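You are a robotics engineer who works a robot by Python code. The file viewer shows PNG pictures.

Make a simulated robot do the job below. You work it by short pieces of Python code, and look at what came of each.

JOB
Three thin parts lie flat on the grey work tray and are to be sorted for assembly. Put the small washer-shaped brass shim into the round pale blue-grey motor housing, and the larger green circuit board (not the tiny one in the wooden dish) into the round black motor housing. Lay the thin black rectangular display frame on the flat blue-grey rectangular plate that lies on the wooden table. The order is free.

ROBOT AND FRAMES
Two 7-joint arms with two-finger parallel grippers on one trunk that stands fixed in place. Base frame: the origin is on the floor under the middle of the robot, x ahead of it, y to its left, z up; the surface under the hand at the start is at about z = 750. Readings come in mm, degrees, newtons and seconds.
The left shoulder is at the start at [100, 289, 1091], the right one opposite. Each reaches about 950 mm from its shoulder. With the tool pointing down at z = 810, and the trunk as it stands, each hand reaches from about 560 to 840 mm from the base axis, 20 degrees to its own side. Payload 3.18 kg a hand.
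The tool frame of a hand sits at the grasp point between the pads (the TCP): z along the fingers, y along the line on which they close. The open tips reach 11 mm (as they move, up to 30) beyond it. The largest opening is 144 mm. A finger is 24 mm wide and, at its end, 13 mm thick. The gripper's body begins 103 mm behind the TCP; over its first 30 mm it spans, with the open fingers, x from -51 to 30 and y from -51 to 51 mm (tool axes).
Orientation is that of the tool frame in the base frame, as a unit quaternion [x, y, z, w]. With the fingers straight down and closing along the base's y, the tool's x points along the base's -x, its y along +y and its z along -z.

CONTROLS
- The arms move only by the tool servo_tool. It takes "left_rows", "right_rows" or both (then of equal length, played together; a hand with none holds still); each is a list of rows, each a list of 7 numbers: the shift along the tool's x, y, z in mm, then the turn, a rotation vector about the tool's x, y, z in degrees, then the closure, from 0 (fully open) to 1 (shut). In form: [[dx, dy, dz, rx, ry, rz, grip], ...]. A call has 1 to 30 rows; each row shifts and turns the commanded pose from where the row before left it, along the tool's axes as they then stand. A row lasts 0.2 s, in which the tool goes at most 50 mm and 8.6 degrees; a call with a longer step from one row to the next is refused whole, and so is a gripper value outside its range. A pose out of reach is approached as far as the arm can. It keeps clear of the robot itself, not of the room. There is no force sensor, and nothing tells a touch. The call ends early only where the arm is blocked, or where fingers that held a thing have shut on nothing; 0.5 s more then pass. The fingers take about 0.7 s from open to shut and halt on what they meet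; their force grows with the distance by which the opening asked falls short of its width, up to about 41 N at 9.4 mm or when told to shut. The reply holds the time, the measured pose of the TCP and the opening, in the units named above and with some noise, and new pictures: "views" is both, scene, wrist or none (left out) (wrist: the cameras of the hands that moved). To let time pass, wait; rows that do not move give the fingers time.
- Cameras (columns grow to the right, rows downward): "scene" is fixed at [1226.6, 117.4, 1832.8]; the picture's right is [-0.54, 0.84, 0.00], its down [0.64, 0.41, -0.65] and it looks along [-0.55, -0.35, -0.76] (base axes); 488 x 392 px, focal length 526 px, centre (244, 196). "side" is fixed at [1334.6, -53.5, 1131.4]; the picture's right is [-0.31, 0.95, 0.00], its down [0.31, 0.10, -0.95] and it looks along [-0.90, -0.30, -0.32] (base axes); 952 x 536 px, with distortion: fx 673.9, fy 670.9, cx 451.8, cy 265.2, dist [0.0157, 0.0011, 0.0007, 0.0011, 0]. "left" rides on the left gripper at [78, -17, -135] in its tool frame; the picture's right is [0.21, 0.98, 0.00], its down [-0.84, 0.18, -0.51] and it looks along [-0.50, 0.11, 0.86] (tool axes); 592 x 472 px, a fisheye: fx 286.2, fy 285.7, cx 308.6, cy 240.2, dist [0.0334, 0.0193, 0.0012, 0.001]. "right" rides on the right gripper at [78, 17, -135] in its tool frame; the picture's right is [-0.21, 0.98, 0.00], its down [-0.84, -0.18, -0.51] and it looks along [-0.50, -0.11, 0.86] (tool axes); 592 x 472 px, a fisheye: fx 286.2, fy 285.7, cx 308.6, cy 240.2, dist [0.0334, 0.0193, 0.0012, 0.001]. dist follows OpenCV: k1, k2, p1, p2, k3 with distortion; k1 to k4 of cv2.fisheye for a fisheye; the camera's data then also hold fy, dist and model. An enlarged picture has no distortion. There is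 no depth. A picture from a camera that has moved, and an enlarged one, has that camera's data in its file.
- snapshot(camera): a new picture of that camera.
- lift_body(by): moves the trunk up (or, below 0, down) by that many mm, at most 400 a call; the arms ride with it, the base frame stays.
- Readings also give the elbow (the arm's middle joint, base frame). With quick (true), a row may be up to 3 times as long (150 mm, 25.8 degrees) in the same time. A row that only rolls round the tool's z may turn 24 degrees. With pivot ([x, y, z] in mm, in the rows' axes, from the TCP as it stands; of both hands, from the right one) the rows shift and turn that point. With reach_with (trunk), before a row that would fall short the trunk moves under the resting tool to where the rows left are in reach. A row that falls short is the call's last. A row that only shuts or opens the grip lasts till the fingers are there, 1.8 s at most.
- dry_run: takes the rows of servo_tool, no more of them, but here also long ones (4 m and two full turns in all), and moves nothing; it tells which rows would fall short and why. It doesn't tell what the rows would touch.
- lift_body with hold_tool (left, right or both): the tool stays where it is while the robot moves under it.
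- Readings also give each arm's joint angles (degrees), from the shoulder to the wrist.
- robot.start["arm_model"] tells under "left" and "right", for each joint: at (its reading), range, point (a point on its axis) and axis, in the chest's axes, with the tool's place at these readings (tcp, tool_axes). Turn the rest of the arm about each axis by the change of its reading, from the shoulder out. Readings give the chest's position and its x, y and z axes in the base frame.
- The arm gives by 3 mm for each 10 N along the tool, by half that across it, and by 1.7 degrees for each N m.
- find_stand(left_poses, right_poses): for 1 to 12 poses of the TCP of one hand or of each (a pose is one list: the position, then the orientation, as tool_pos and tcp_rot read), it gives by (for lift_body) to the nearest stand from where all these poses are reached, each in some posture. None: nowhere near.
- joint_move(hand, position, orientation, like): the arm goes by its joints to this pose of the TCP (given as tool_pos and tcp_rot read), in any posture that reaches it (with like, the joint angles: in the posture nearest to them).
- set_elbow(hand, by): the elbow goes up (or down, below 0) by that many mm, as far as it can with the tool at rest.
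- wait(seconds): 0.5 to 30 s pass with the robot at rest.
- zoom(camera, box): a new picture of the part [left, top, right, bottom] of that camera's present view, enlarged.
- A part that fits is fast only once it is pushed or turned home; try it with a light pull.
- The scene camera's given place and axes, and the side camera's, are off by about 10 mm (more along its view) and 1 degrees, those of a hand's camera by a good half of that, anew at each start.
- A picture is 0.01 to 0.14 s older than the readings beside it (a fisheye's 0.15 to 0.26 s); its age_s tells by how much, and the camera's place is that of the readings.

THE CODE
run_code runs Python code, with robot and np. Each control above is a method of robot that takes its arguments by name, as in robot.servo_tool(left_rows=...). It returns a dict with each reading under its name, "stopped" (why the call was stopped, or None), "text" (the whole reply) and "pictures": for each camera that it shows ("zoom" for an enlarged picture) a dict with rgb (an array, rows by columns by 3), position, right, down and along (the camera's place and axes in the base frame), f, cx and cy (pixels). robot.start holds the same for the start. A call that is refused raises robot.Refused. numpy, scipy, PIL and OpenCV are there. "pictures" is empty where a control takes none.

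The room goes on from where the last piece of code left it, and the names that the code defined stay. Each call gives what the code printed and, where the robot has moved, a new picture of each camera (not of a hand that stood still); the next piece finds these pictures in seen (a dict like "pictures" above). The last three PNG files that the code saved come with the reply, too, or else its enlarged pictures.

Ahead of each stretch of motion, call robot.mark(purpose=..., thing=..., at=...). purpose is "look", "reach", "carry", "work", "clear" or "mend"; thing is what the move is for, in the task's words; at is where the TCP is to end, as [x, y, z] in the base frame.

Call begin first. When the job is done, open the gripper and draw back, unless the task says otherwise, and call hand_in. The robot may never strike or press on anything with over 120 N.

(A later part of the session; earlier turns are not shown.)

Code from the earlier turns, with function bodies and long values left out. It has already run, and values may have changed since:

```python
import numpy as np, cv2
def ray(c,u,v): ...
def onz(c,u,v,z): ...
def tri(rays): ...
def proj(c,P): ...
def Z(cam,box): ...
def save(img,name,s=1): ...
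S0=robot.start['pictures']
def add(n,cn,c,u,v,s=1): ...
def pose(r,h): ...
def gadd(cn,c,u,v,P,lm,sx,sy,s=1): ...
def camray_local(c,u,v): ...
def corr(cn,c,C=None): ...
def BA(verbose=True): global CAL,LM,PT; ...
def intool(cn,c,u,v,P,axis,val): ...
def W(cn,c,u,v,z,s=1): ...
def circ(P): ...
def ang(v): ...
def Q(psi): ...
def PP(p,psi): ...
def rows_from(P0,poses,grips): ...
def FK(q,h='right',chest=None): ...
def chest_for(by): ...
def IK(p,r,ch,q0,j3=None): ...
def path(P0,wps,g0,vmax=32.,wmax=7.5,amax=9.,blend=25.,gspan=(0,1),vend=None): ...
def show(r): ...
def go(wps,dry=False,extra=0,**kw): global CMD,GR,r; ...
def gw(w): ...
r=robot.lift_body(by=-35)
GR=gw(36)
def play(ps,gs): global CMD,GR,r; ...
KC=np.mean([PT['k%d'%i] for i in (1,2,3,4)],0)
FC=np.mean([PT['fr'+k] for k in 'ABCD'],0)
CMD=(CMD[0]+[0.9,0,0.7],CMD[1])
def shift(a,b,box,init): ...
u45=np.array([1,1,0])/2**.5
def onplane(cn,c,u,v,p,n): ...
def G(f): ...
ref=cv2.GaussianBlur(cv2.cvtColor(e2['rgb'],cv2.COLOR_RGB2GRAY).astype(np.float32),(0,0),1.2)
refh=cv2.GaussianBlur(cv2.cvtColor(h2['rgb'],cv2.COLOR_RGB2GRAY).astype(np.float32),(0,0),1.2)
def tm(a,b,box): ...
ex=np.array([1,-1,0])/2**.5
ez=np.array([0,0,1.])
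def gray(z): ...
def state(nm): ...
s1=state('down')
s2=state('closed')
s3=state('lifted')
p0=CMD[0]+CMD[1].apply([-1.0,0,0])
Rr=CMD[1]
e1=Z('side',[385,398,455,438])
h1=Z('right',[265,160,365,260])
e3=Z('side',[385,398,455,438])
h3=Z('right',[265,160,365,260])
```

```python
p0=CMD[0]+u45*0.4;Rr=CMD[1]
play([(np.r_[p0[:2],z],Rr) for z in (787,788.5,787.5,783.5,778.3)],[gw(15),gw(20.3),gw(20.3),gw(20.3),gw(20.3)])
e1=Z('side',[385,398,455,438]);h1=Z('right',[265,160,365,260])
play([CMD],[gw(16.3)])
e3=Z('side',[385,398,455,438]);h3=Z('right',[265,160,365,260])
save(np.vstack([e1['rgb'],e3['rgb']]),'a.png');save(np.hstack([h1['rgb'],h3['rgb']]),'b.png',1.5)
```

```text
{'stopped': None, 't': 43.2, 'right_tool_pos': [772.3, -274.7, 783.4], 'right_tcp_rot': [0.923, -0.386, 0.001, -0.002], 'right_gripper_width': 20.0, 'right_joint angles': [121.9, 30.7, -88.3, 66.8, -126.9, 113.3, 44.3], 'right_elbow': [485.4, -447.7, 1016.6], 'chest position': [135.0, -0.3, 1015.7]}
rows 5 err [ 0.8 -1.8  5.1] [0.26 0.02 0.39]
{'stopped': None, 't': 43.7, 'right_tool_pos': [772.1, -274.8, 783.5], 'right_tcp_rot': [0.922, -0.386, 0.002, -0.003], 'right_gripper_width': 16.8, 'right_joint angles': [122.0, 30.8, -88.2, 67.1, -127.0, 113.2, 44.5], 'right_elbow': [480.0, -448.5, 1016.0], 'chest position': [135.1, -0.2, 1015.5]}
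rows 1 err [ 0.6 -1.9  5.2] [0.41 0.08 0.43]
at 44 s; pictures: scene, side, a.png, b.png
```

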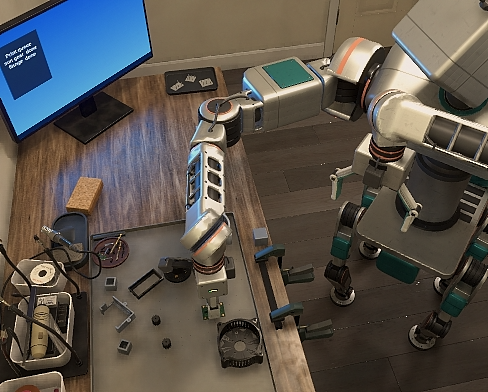

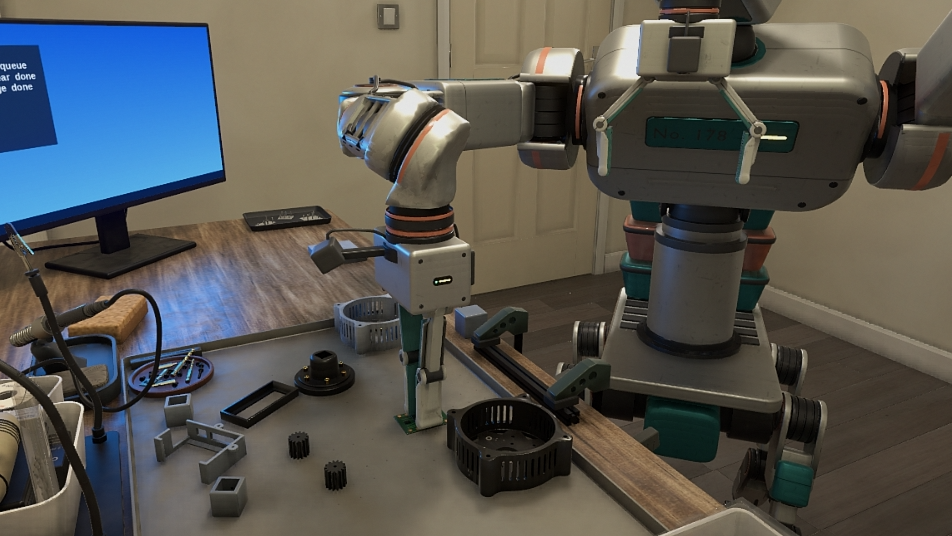

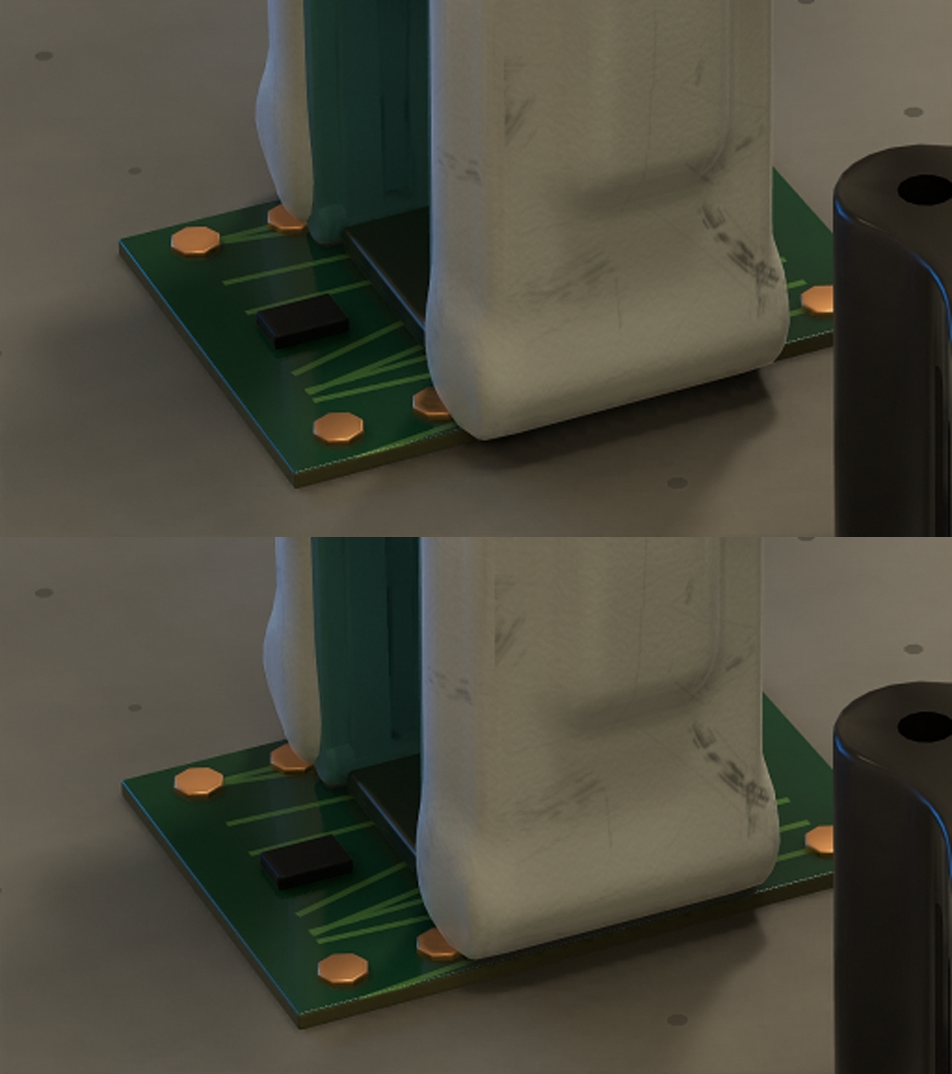

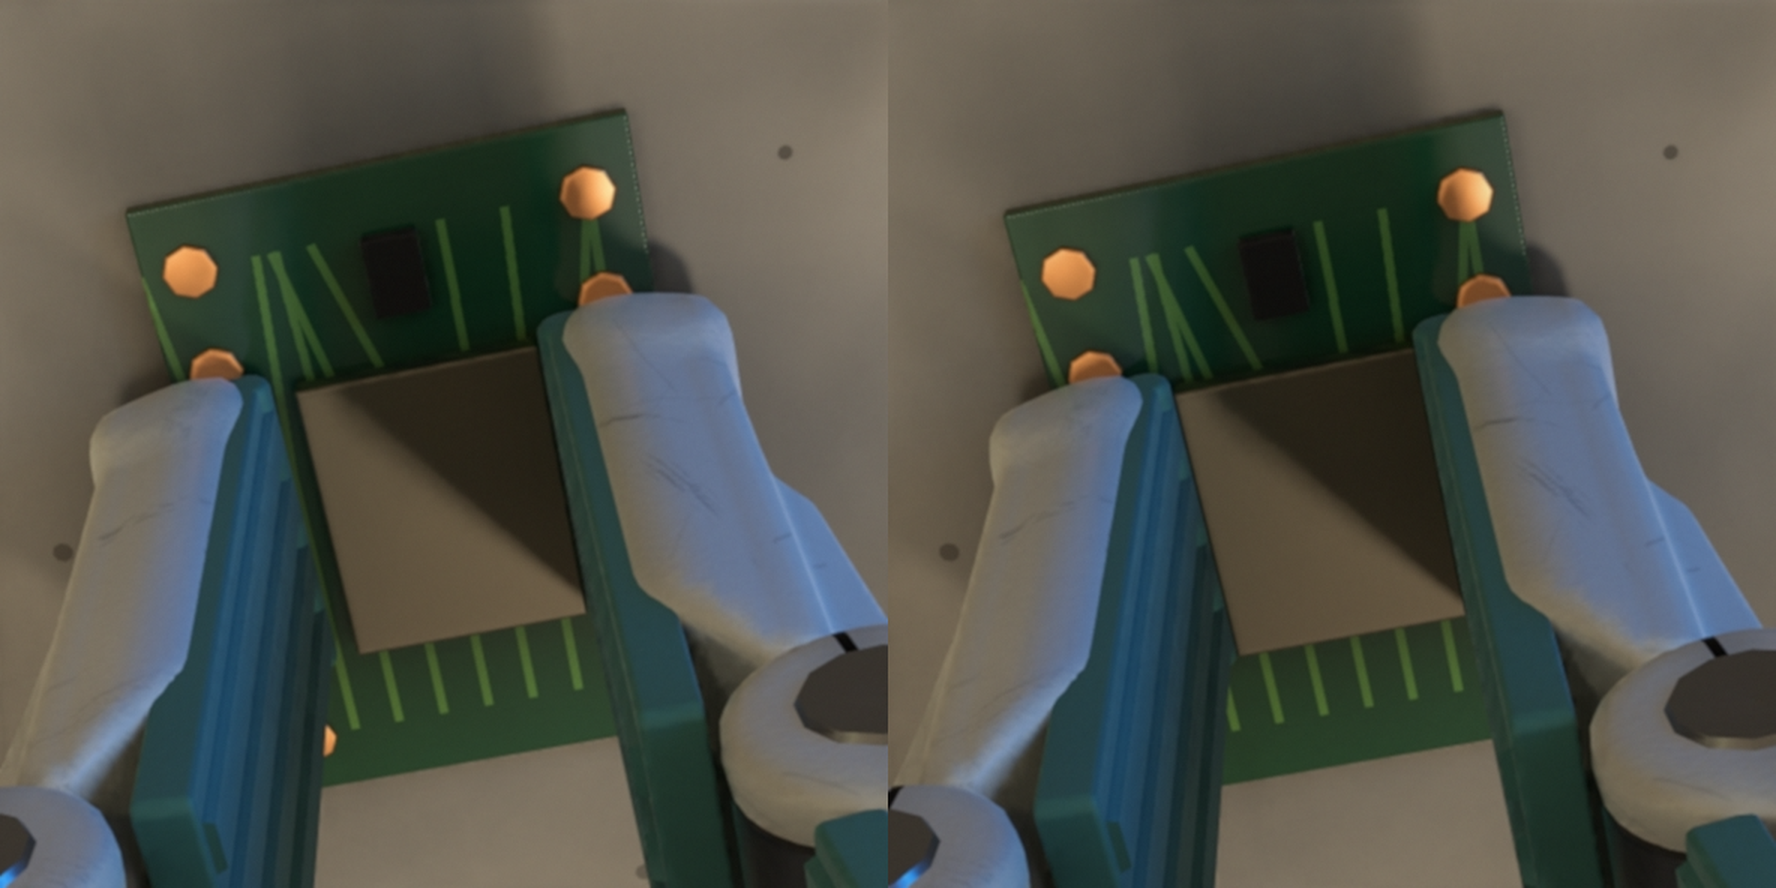

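```python
robot.mark(purpose='carry',thing='larger green circuit board',at=[808.7,-176.7,788.5])
p0=CMD[0].copy();Rr=CMD[1]
play([(np.r_[p0[:2],z],Rr) for z in (782,786,790.5)],[GR]*3)
e4=Z('side',[385,398,455,438]);h4=Z('right',[265,160,365,260])
save(e4['rgb'],'a.png');save(np.hstack([h3['rgb'],h4['rgb']]),'b.png',1.5)
```

```text
{'stopped': None, 't': 44.9, 'right_tool_pos': [772.2, -274.0, 789.2], 'right_tcp_rot': [0.923, -0.385, 0.003, -0.001], 'right_gripper_width': 15.8, 'right_joint angles': [122.8, 30.8, -88.4, 67.2, -126.8, 113.9, 44.3], 'right_elbow': [480.7, -447.4, 1016.7], 'chest position': [135.0, 0.2, 1014.9]}
rows 3 err [ 0.7 -1.1 -1.3] [0.24 0.27 0.28]
at 45 s; pictures: scene, right, side, a.png, b.png
```

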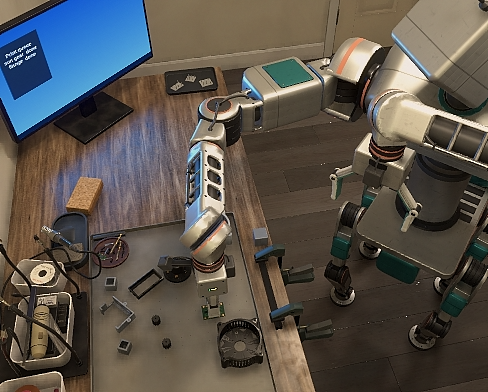

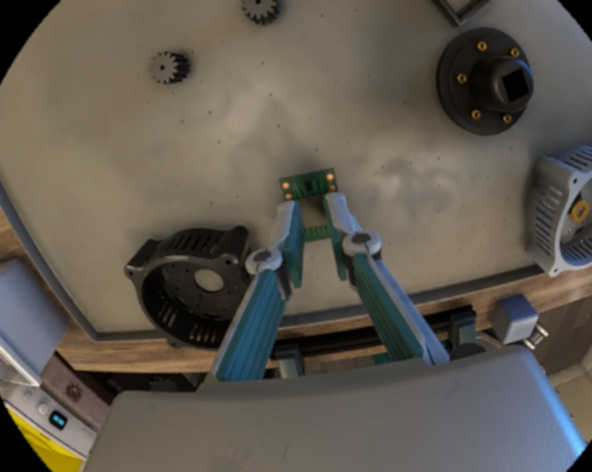

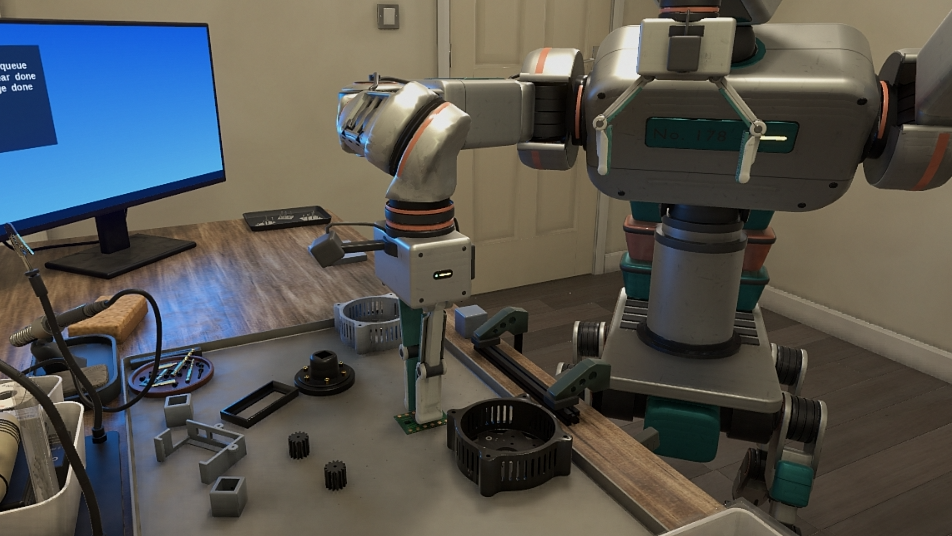

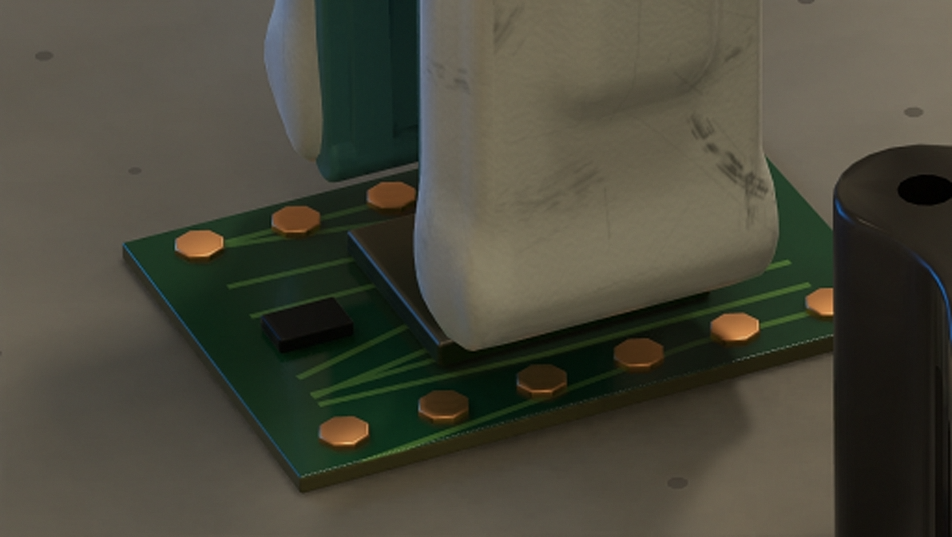

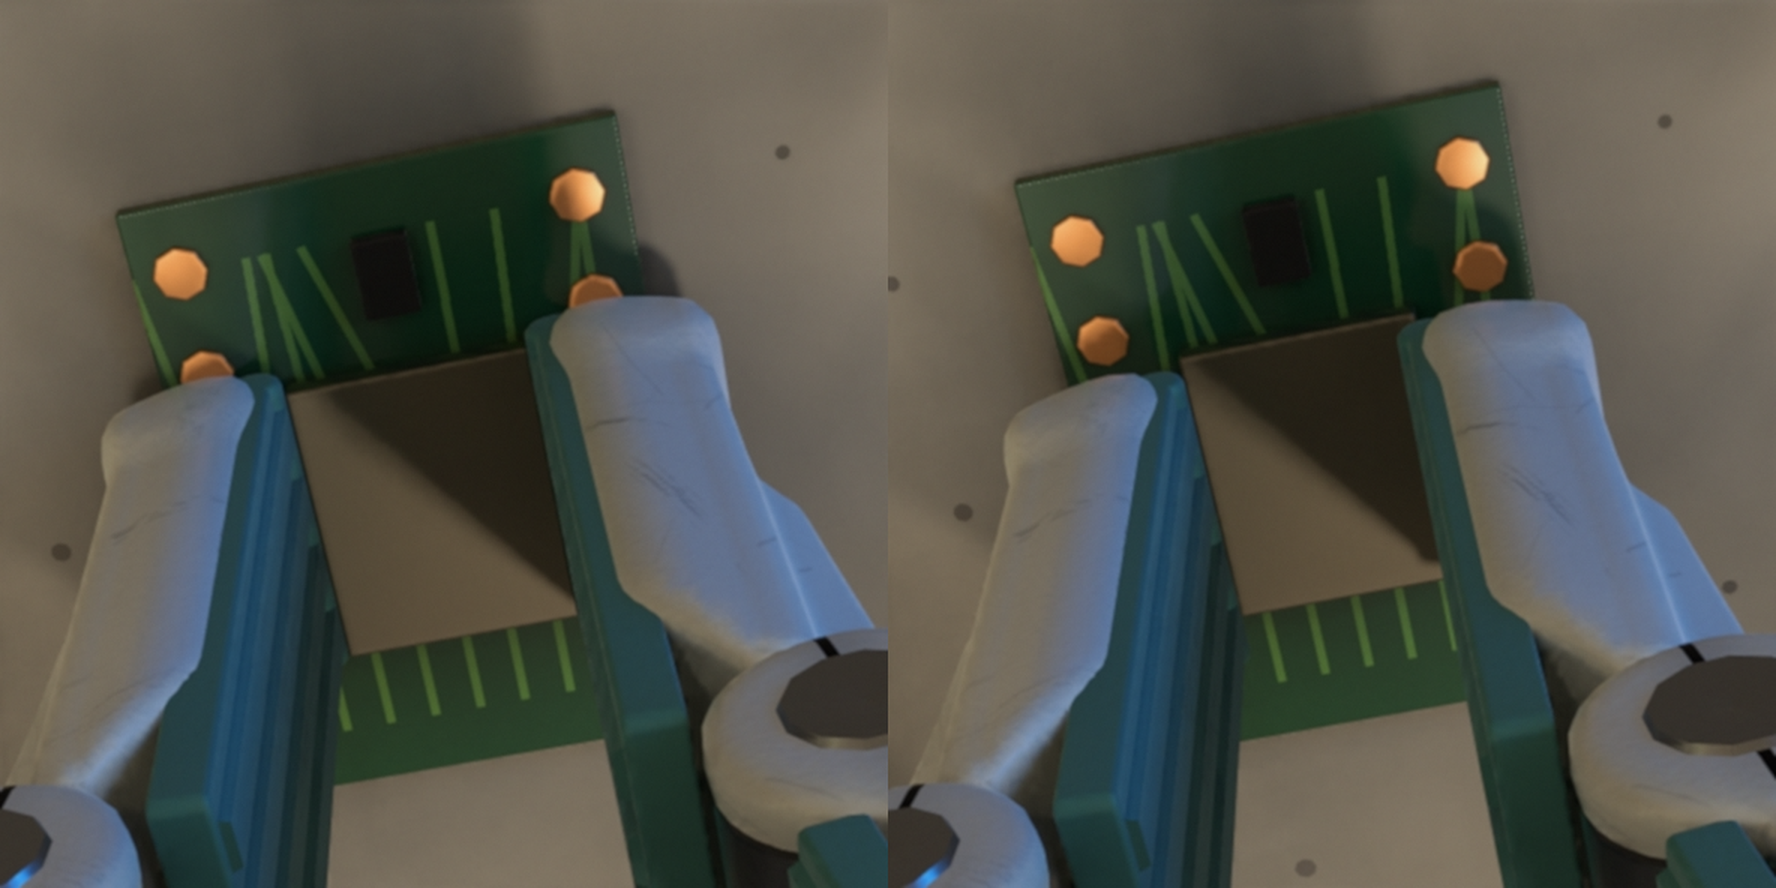

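```python
g4=gray(h4)
for nm,h in (('open 20.3',h1),('pressed',h3)):
    g=gray(h);print(nm,tm(g4,g,(150,252,196,330)),tm(g4,g,(342,215,420,290)))
# gaps at tool z of the tips' equator
P7=pose(r,'right')
for nm,h,a,b in (('free',h4,(296,392),(511,345)),('pressed',h3,(283,394),(526,342)),('chip',h3,(290,395),(528,350)),('board',h3,(116,215),(616,115))):
    pa,pb=intool('right',h4,a[0]/1.5,a[1]/1.5,P7,2,26.5 if nm!='board' else 28.3),intool('right',h4,b[0]/1.5,b[1]/1.5,P7,2,26.5 if nm!='board' else 28.3);print(nm,pa,pb,np.linalg.norm(pa-pb).round(2))
t1=Z('side',[400,398,450,426]);t2=Z('scene',[190,290,235,326]);t3=Z('side',[440,340,540,410])
save(t1['rgb'],'a.png');save(t2['rgb'],'b.png',2);save(t3['rgb'],'c.png')
```

```text
open 20.3 [-18.21   1.65   0.99] [19.63 -4.77  1.  ]
pressed [-10.17   1.13   1.  ] [10.93 -2.58  1.  ]
free [10.6 -7.7 26.5] [11.   8.3 26.5] 16.0
pressed [10.7 -8.7 26.5] [11.   9.4 26.5] 18.1
chip [10.5 -8.2 26.5] [10.3  9.4 26.5] 17.6
board [ 25.7 -17.3  28.3] [25.5 18.4 28.3] 35.7
at 45 s; pictures: a.png, b.png, c.png
```

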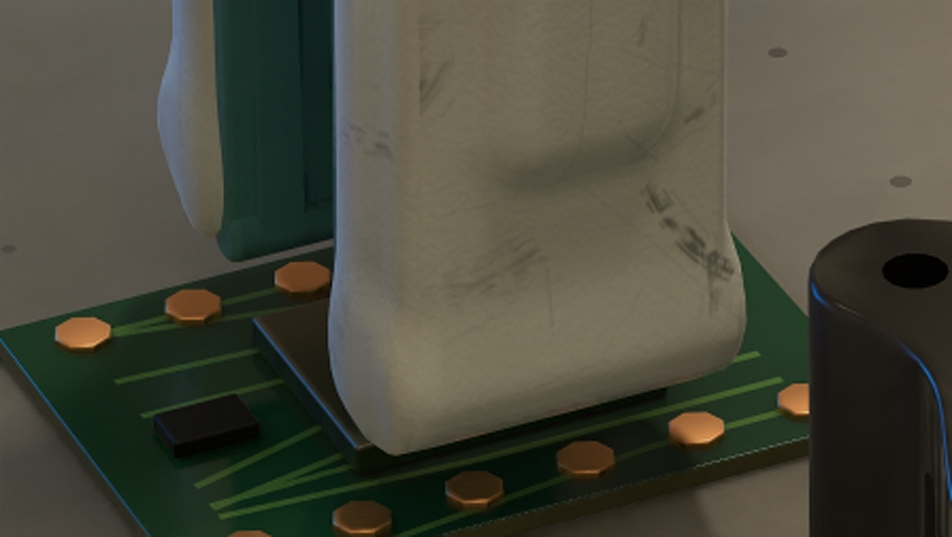

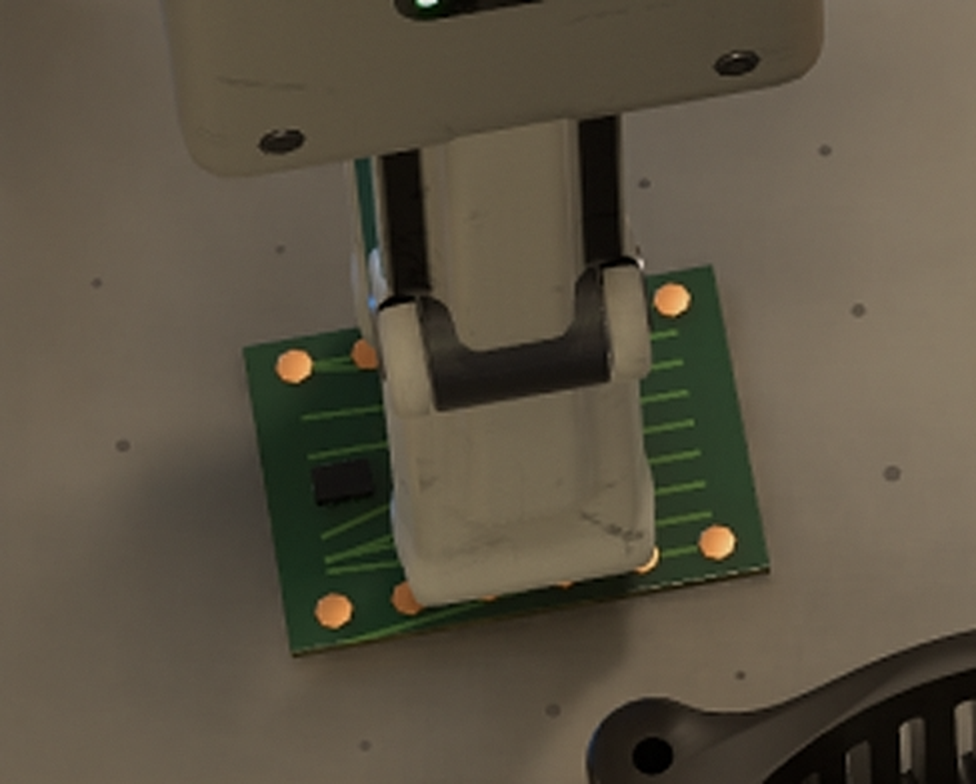

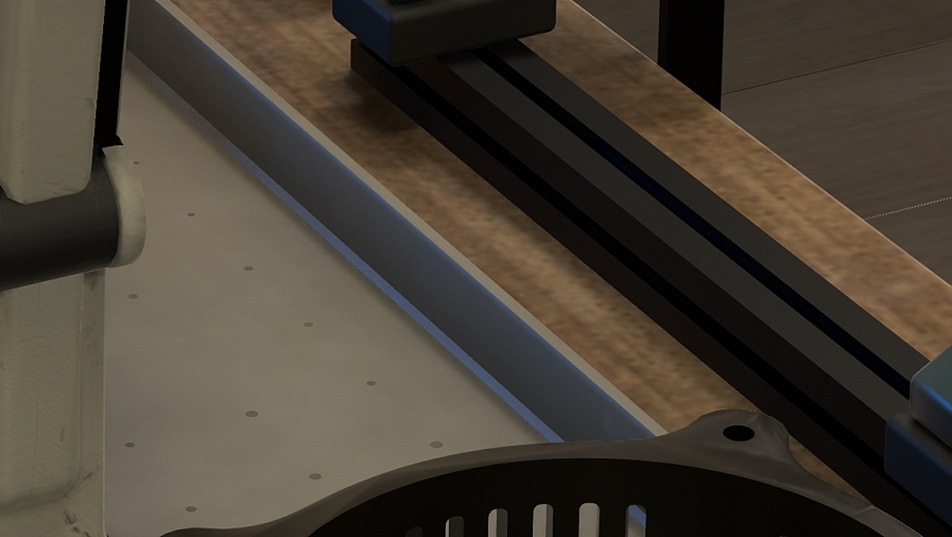

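```python
r1_=Z('scene',[215,245,315,325]);r2_=Z('right',[270,300,390,390]);r3_=Z('left',[130,215,250,335]);r4_=Z('side',[590,440,760,536])
save(r1_['rgb'],'a.png',2);save(np.hstack([r2_['rgb'],r3_['rgb']]),'b.png',1.5);save(Z('scene',[210,205,250,237])['rgb'],'c.png',2)
```

```text
at 45 s; pictures: a.png, b.png, c.png
```

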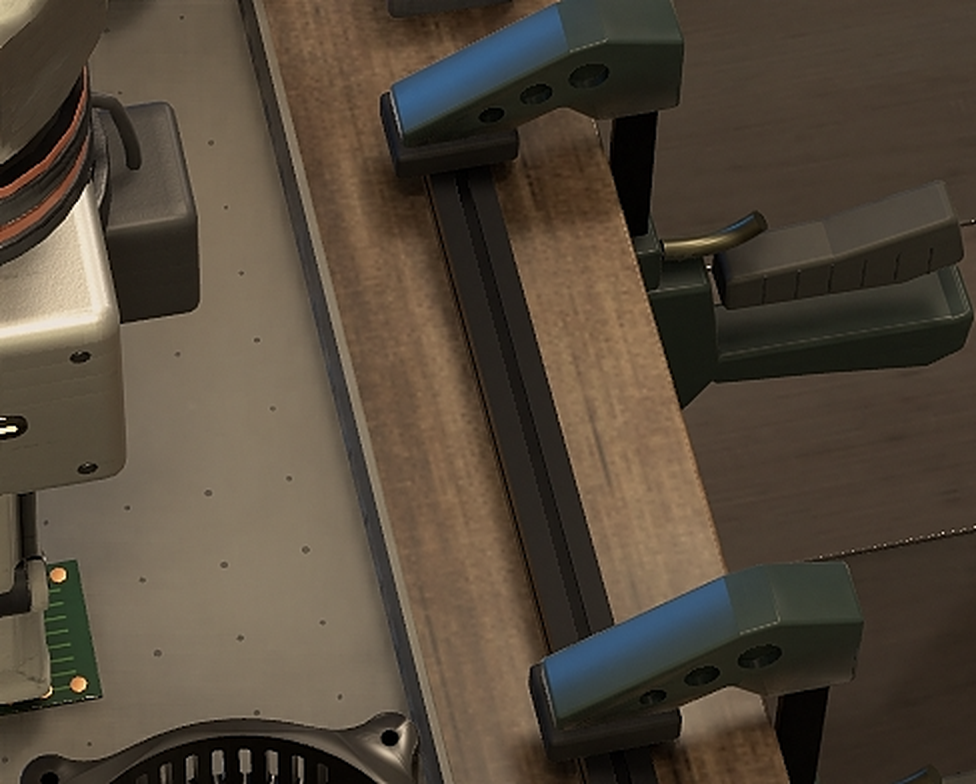

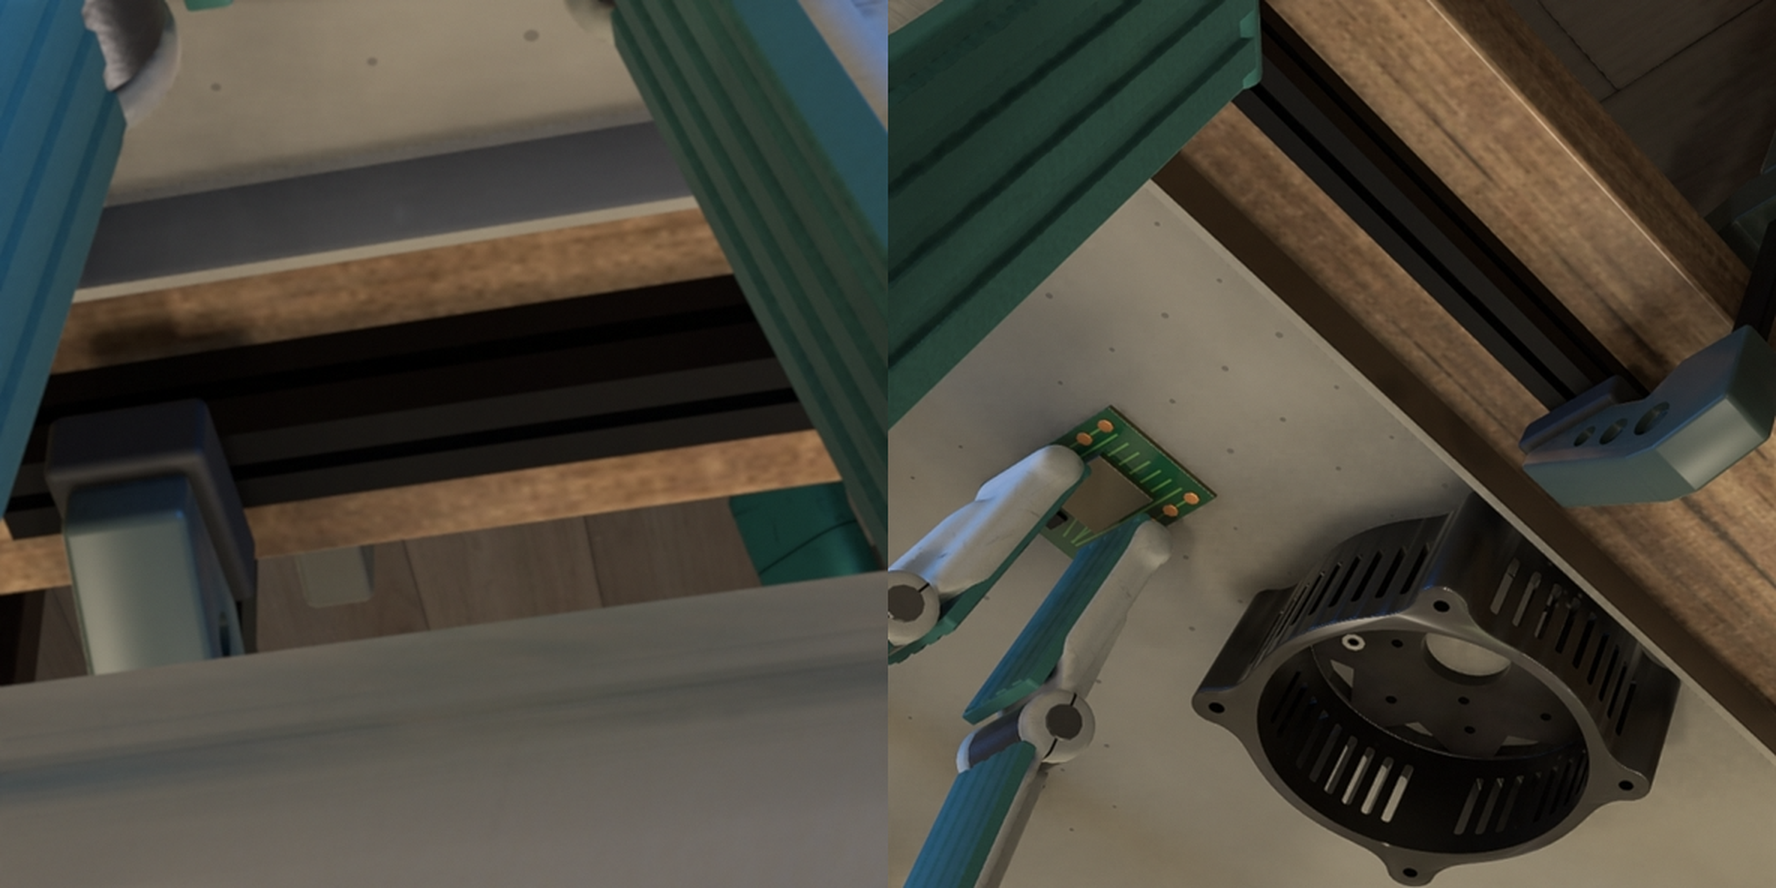

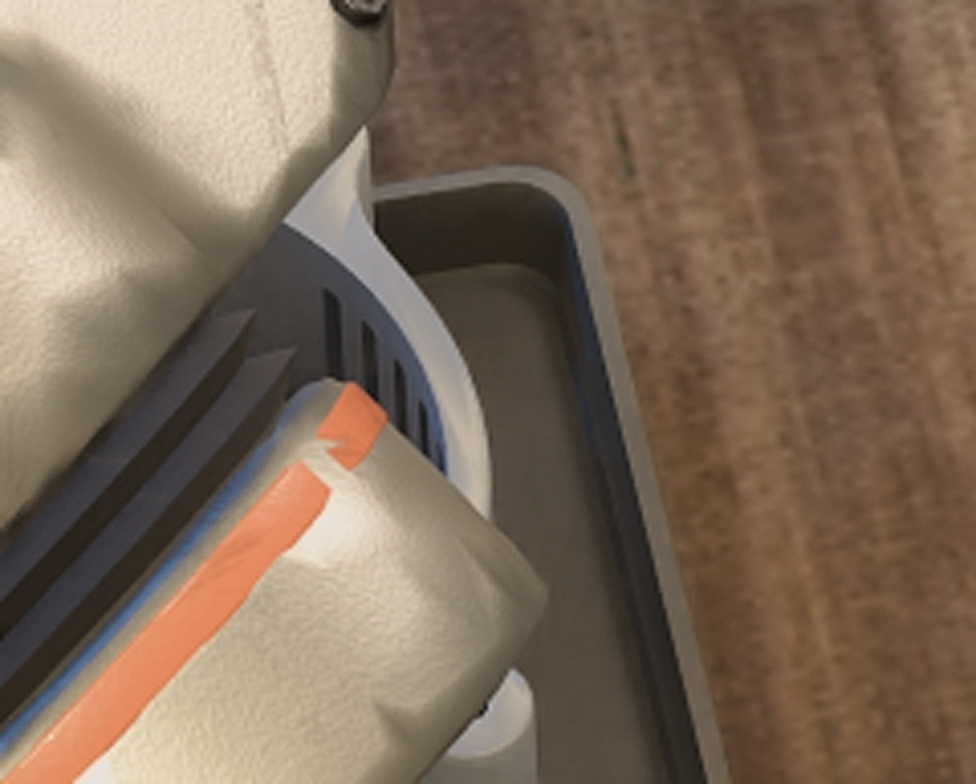

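```python
def st(p): return np.array([p@ex,p@u45,p[2]])
def P_(s,t,z): return s*ex+t*u45+z*ez
bA=W('side',e4,123,245,755.3);bD=W('side',e4,302,478,755.3);print('board outer corners',st(bA).round(1),st(bD).round(1))
print('CMD',st(CMD[0]).round(1),'KC',st(KC).round(1),[st(PT[k]).round(1) for k in ('k1','k2')],'FC',st(FC).round(1))
zr=Z('scene',[235,275,265,299])
# rectified strips: for each camera, colour along s on the plane z=754.1
rowsI=[]
ss=np.arange(620,680,.05)
for cn,c,tt in (('side',t3,(300,330)),('scene',zr,(300,330)),('right',r2_,(335,365)),('left',r3_,(335,365))):
    cc=corr(cn,c);ts=np.linspace(*tt,80)
    uv=proj(cc,np.array([P_(s,t,754.1) for t in ts for s in ss])).reshape(80,-1,2).astype(np.float32)
    im=cv2.remap(c['rgb'],uv[...,0]-.5,uv[...,1]-.5,cv2.INTER_LINEAR);rowsI.append(im);print(cn,st(cc['position']).round(1))
im=np.ascontiguousarray(np.clip(np.vstack(rowsI+[np.zeros((25,len(ss),3))])*1.5,0,255).astype(np.uint8))
for s in range(620,680,5):
    x=int((s-620)/.05);cv2.line(im,(x,315),(x,328),(255,255,0),1);cv2.putText(im,str(s),(x,342),0,.4,(255,255,0))
save(im,'a.png')
print('gears',st(W('scene',S0['scene'],156,321,762)).round(),st(W('scene',S0['scene'],167,344,762)).round())
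print('clamp pads',st(W('scene',r1_,397,178,770,2)).round(),st(W('scene',r1_,530,668,780,2)).round(),st(W('scene',r1_,547,758,770,2)).round(),'extr',st(W('scene',r1_,480,400,770,2)).round())
```

```text
board outer corners [764.5 333.7 755.3] [764.6 369.3 755.3]
CMD [738.5 352.6 790.5] KC [696.8 446.9 791.1] [array([731.8, 406.7, 791. ]), array([656.8, 412. , 791.1])] FC [882.4 251.9 763.4]
side [ 979.5  904.4 1129.4]
scene [ 776.9  939.  1818.5]
right [818.7 338.7 928.5]
left [ 348.8  249.2 1101.3]
gears [868. 354. 762.] [850. 413. 762.]
clamp pads [621. 255. 770.] [621. 396. 780.] [621. 413. 770.] extr [615. 320. 770.]
at 45 s; pictures: a.png
```

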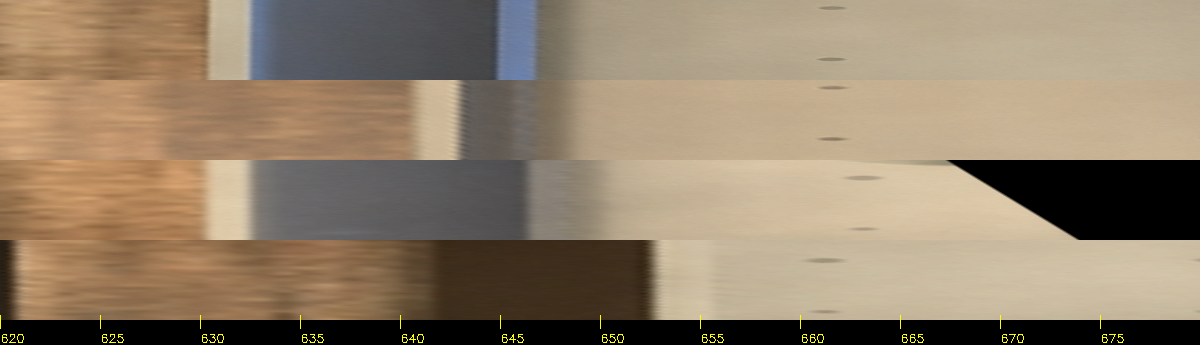

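```python
T0=352.6
end=P_(712.5,T0,781.)
robot.mark(purpose='work',thing='larger green circuit board',at=[float(x) for x in end.round(1)])
Rr=CMD[1]
ps,gs=path(CMD,[(P_(783,T0,792),Rr,gw(12.5)),(P_(782,T0,781),Rr,gw(12.5))],GR,vmax=16,amax=7,vend=5,blend=6)
gs=[gw(12.5)]*len(gs)
ps2,gs2=path(ps[-1],[(end,Rr,gw(12.5))],gw(12.5),vmax=10,amax=4,vend=3)
play(ps+ps2,gs+gs2)
def look(box=[385,365,505,433]):
    e=Z('side',box);h=Z('right',[245,180,395,330]);s=Z('scene',[205,280,275,336])
    save(e['rgb'],'a.png');save(h['rgb'],'b.png',1.5);save(s['rgb'],'c.png',2);return e,h,s
e5,h5,s5=look()
```

```text
{'stopped': None, 't': 48.7, 'right_tool_pos': [754.9, -255.2, 780.2], 'right_tcp_rot': [0.923, -0.386, 0.004, -0.001], 'right_gripper_width': 12.7, 'right_joint angles': [121.8, 31.7, -88.0, 73.0, -127.3, 113.3, 49.4], 'right_elbow': [478.3, -453.1, 1014.9], 'chest position': [134.6, 0.2, 1015.1]}
rows 17 err [ 1.8 -0.7 -0.8] [0.28 0.38 0.39]
at 49 s; pictures: scene, right, side, a.png, b.png, c.png
```

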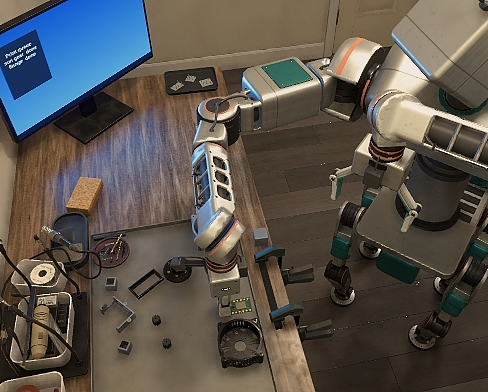

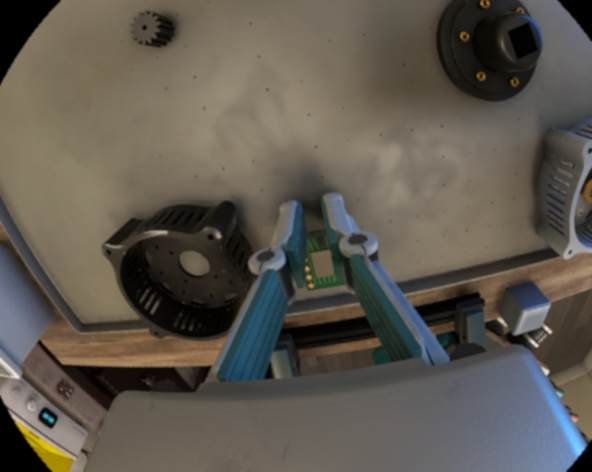

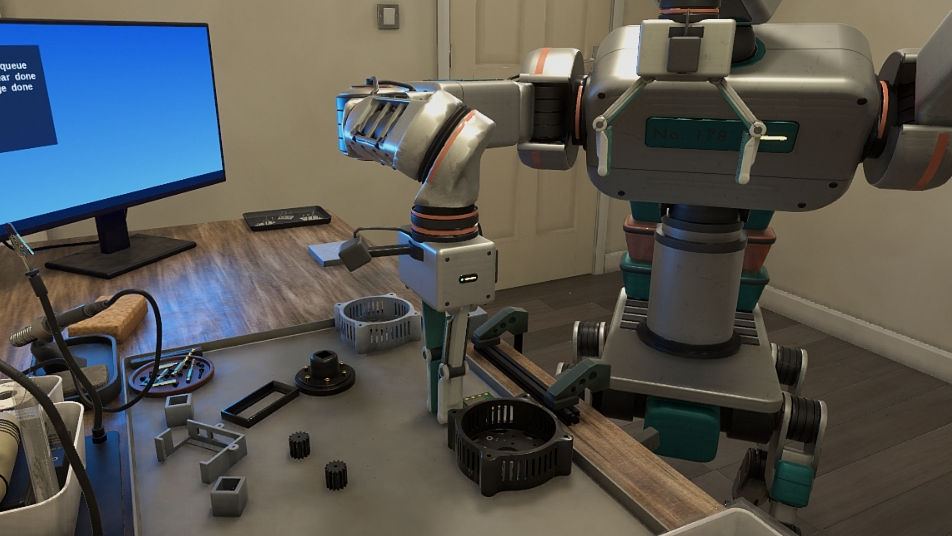

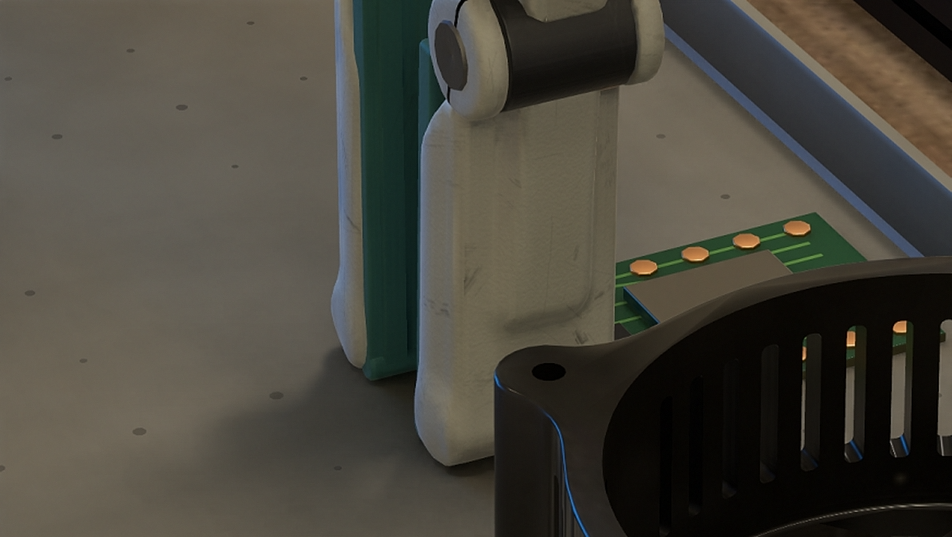

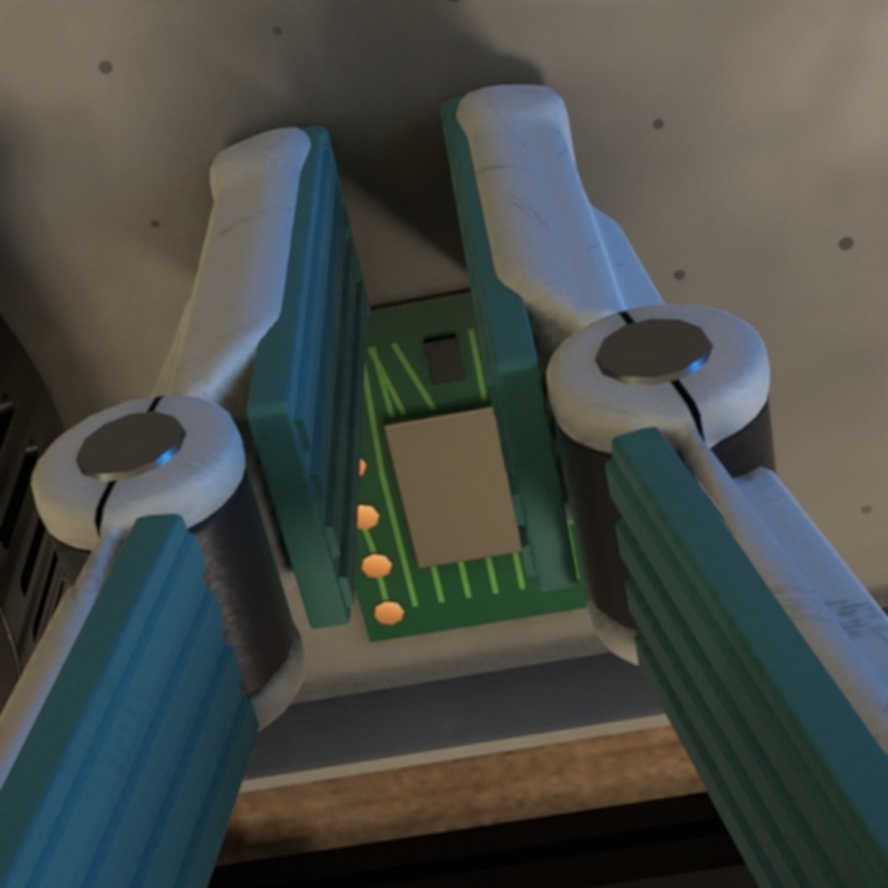

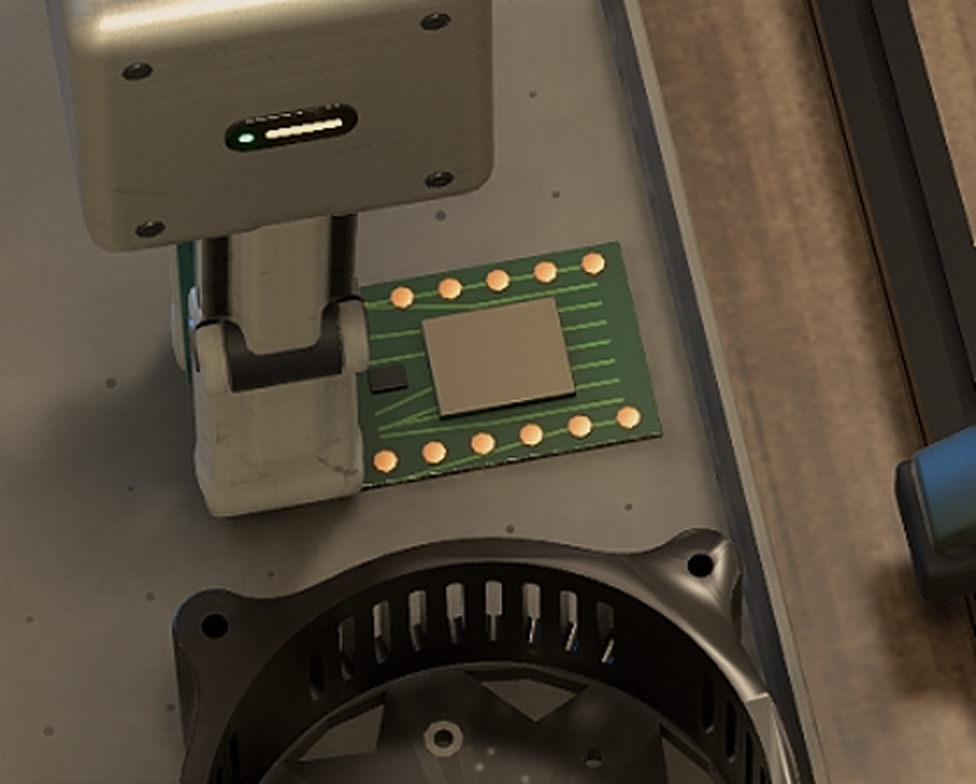

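```python
print('inner corners',[st(W('scene',s5,*uv,755.3,2)).round(1) for uv in [(619,241),(663,434)]])
print('k1,k2 shift',(st(W('scene',s5,215,626,791.05,2))-st(PT['k1'])).round(1),(st(W('scene',s5,700,566,791.05,2))-st(PT['k2'])).round(1))
print('cap',st(onplane('side',e5,452,56,P_(0,351.5+6.25+14.4,0),u45)).round(1), 'tcp',st(np.array(r['right_tool_pos'])).round(1))
a0=cv2.GaussianBlur(cv2.cvtColor(S0['side']['rgb'],cv2.COLOR_RGB2GRAY).astype(np.float32),(0,0),.8);a1=cv2.GaussianBlur(cv2.cvtColor(seen['side']['rgb'],cv2.COLOR_RGB2GRAY).astype(np.float32),(0,0),.8)
print('tray things',shift(a0,a1,(150,380,360,520),(0,0)),'monitor',shift(a0,a1,(40,160,230,280),(0,0)),'clamp',shift(a0,a1,(560,350,620,400),(0,0)))
```

```text
inner corners [array([652.8, 333.7, 755.3]), array([653. , 369.8, 755.3])]
k1,k2 shift [-0.6  0.4  0.1] [-0.5  0.2 -0.1]
cap [727.2 372.2 815.8] tcp [714.2 353.3 780.2]
tray things [ 0.68 -0.1 ] monitor [-0.01 -0.  ] clamp [ 0.06 -0.06]
at 49 s; pictures: none, as the robot has not moved
```

```python
c0=st(CMD[0])
play([(P_(c0[0]-d,T0,781.2),CMD[1]) for d in (2.5,5,7,8.5)],[GR]*4)
e5,h5,s5=look([440,370,520,415])
```

```text
{'stopped': None, 't': 49.8, 'right_tool_pos': [748.3, -249.8, 781.1], 'right_tcp_rot': [0.922, -0.386, 0.004, -0.002], 'right_gripper_width': 12.7, 'right_joint angles': [121.7, 31.9, -87.8, 74.6, -127.4, 113.5, 50.8], 'right_elbow': [478.9, -454.4, 1013.2], 'chest position': [134.5, 0.2, 1015.2]}
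rows 4 err [ 1.2 -1.3 -0.1] [0.39 0.34 0.43]
at 50 s; pictures: scene, right, side, a.png, b.png, c.png
```

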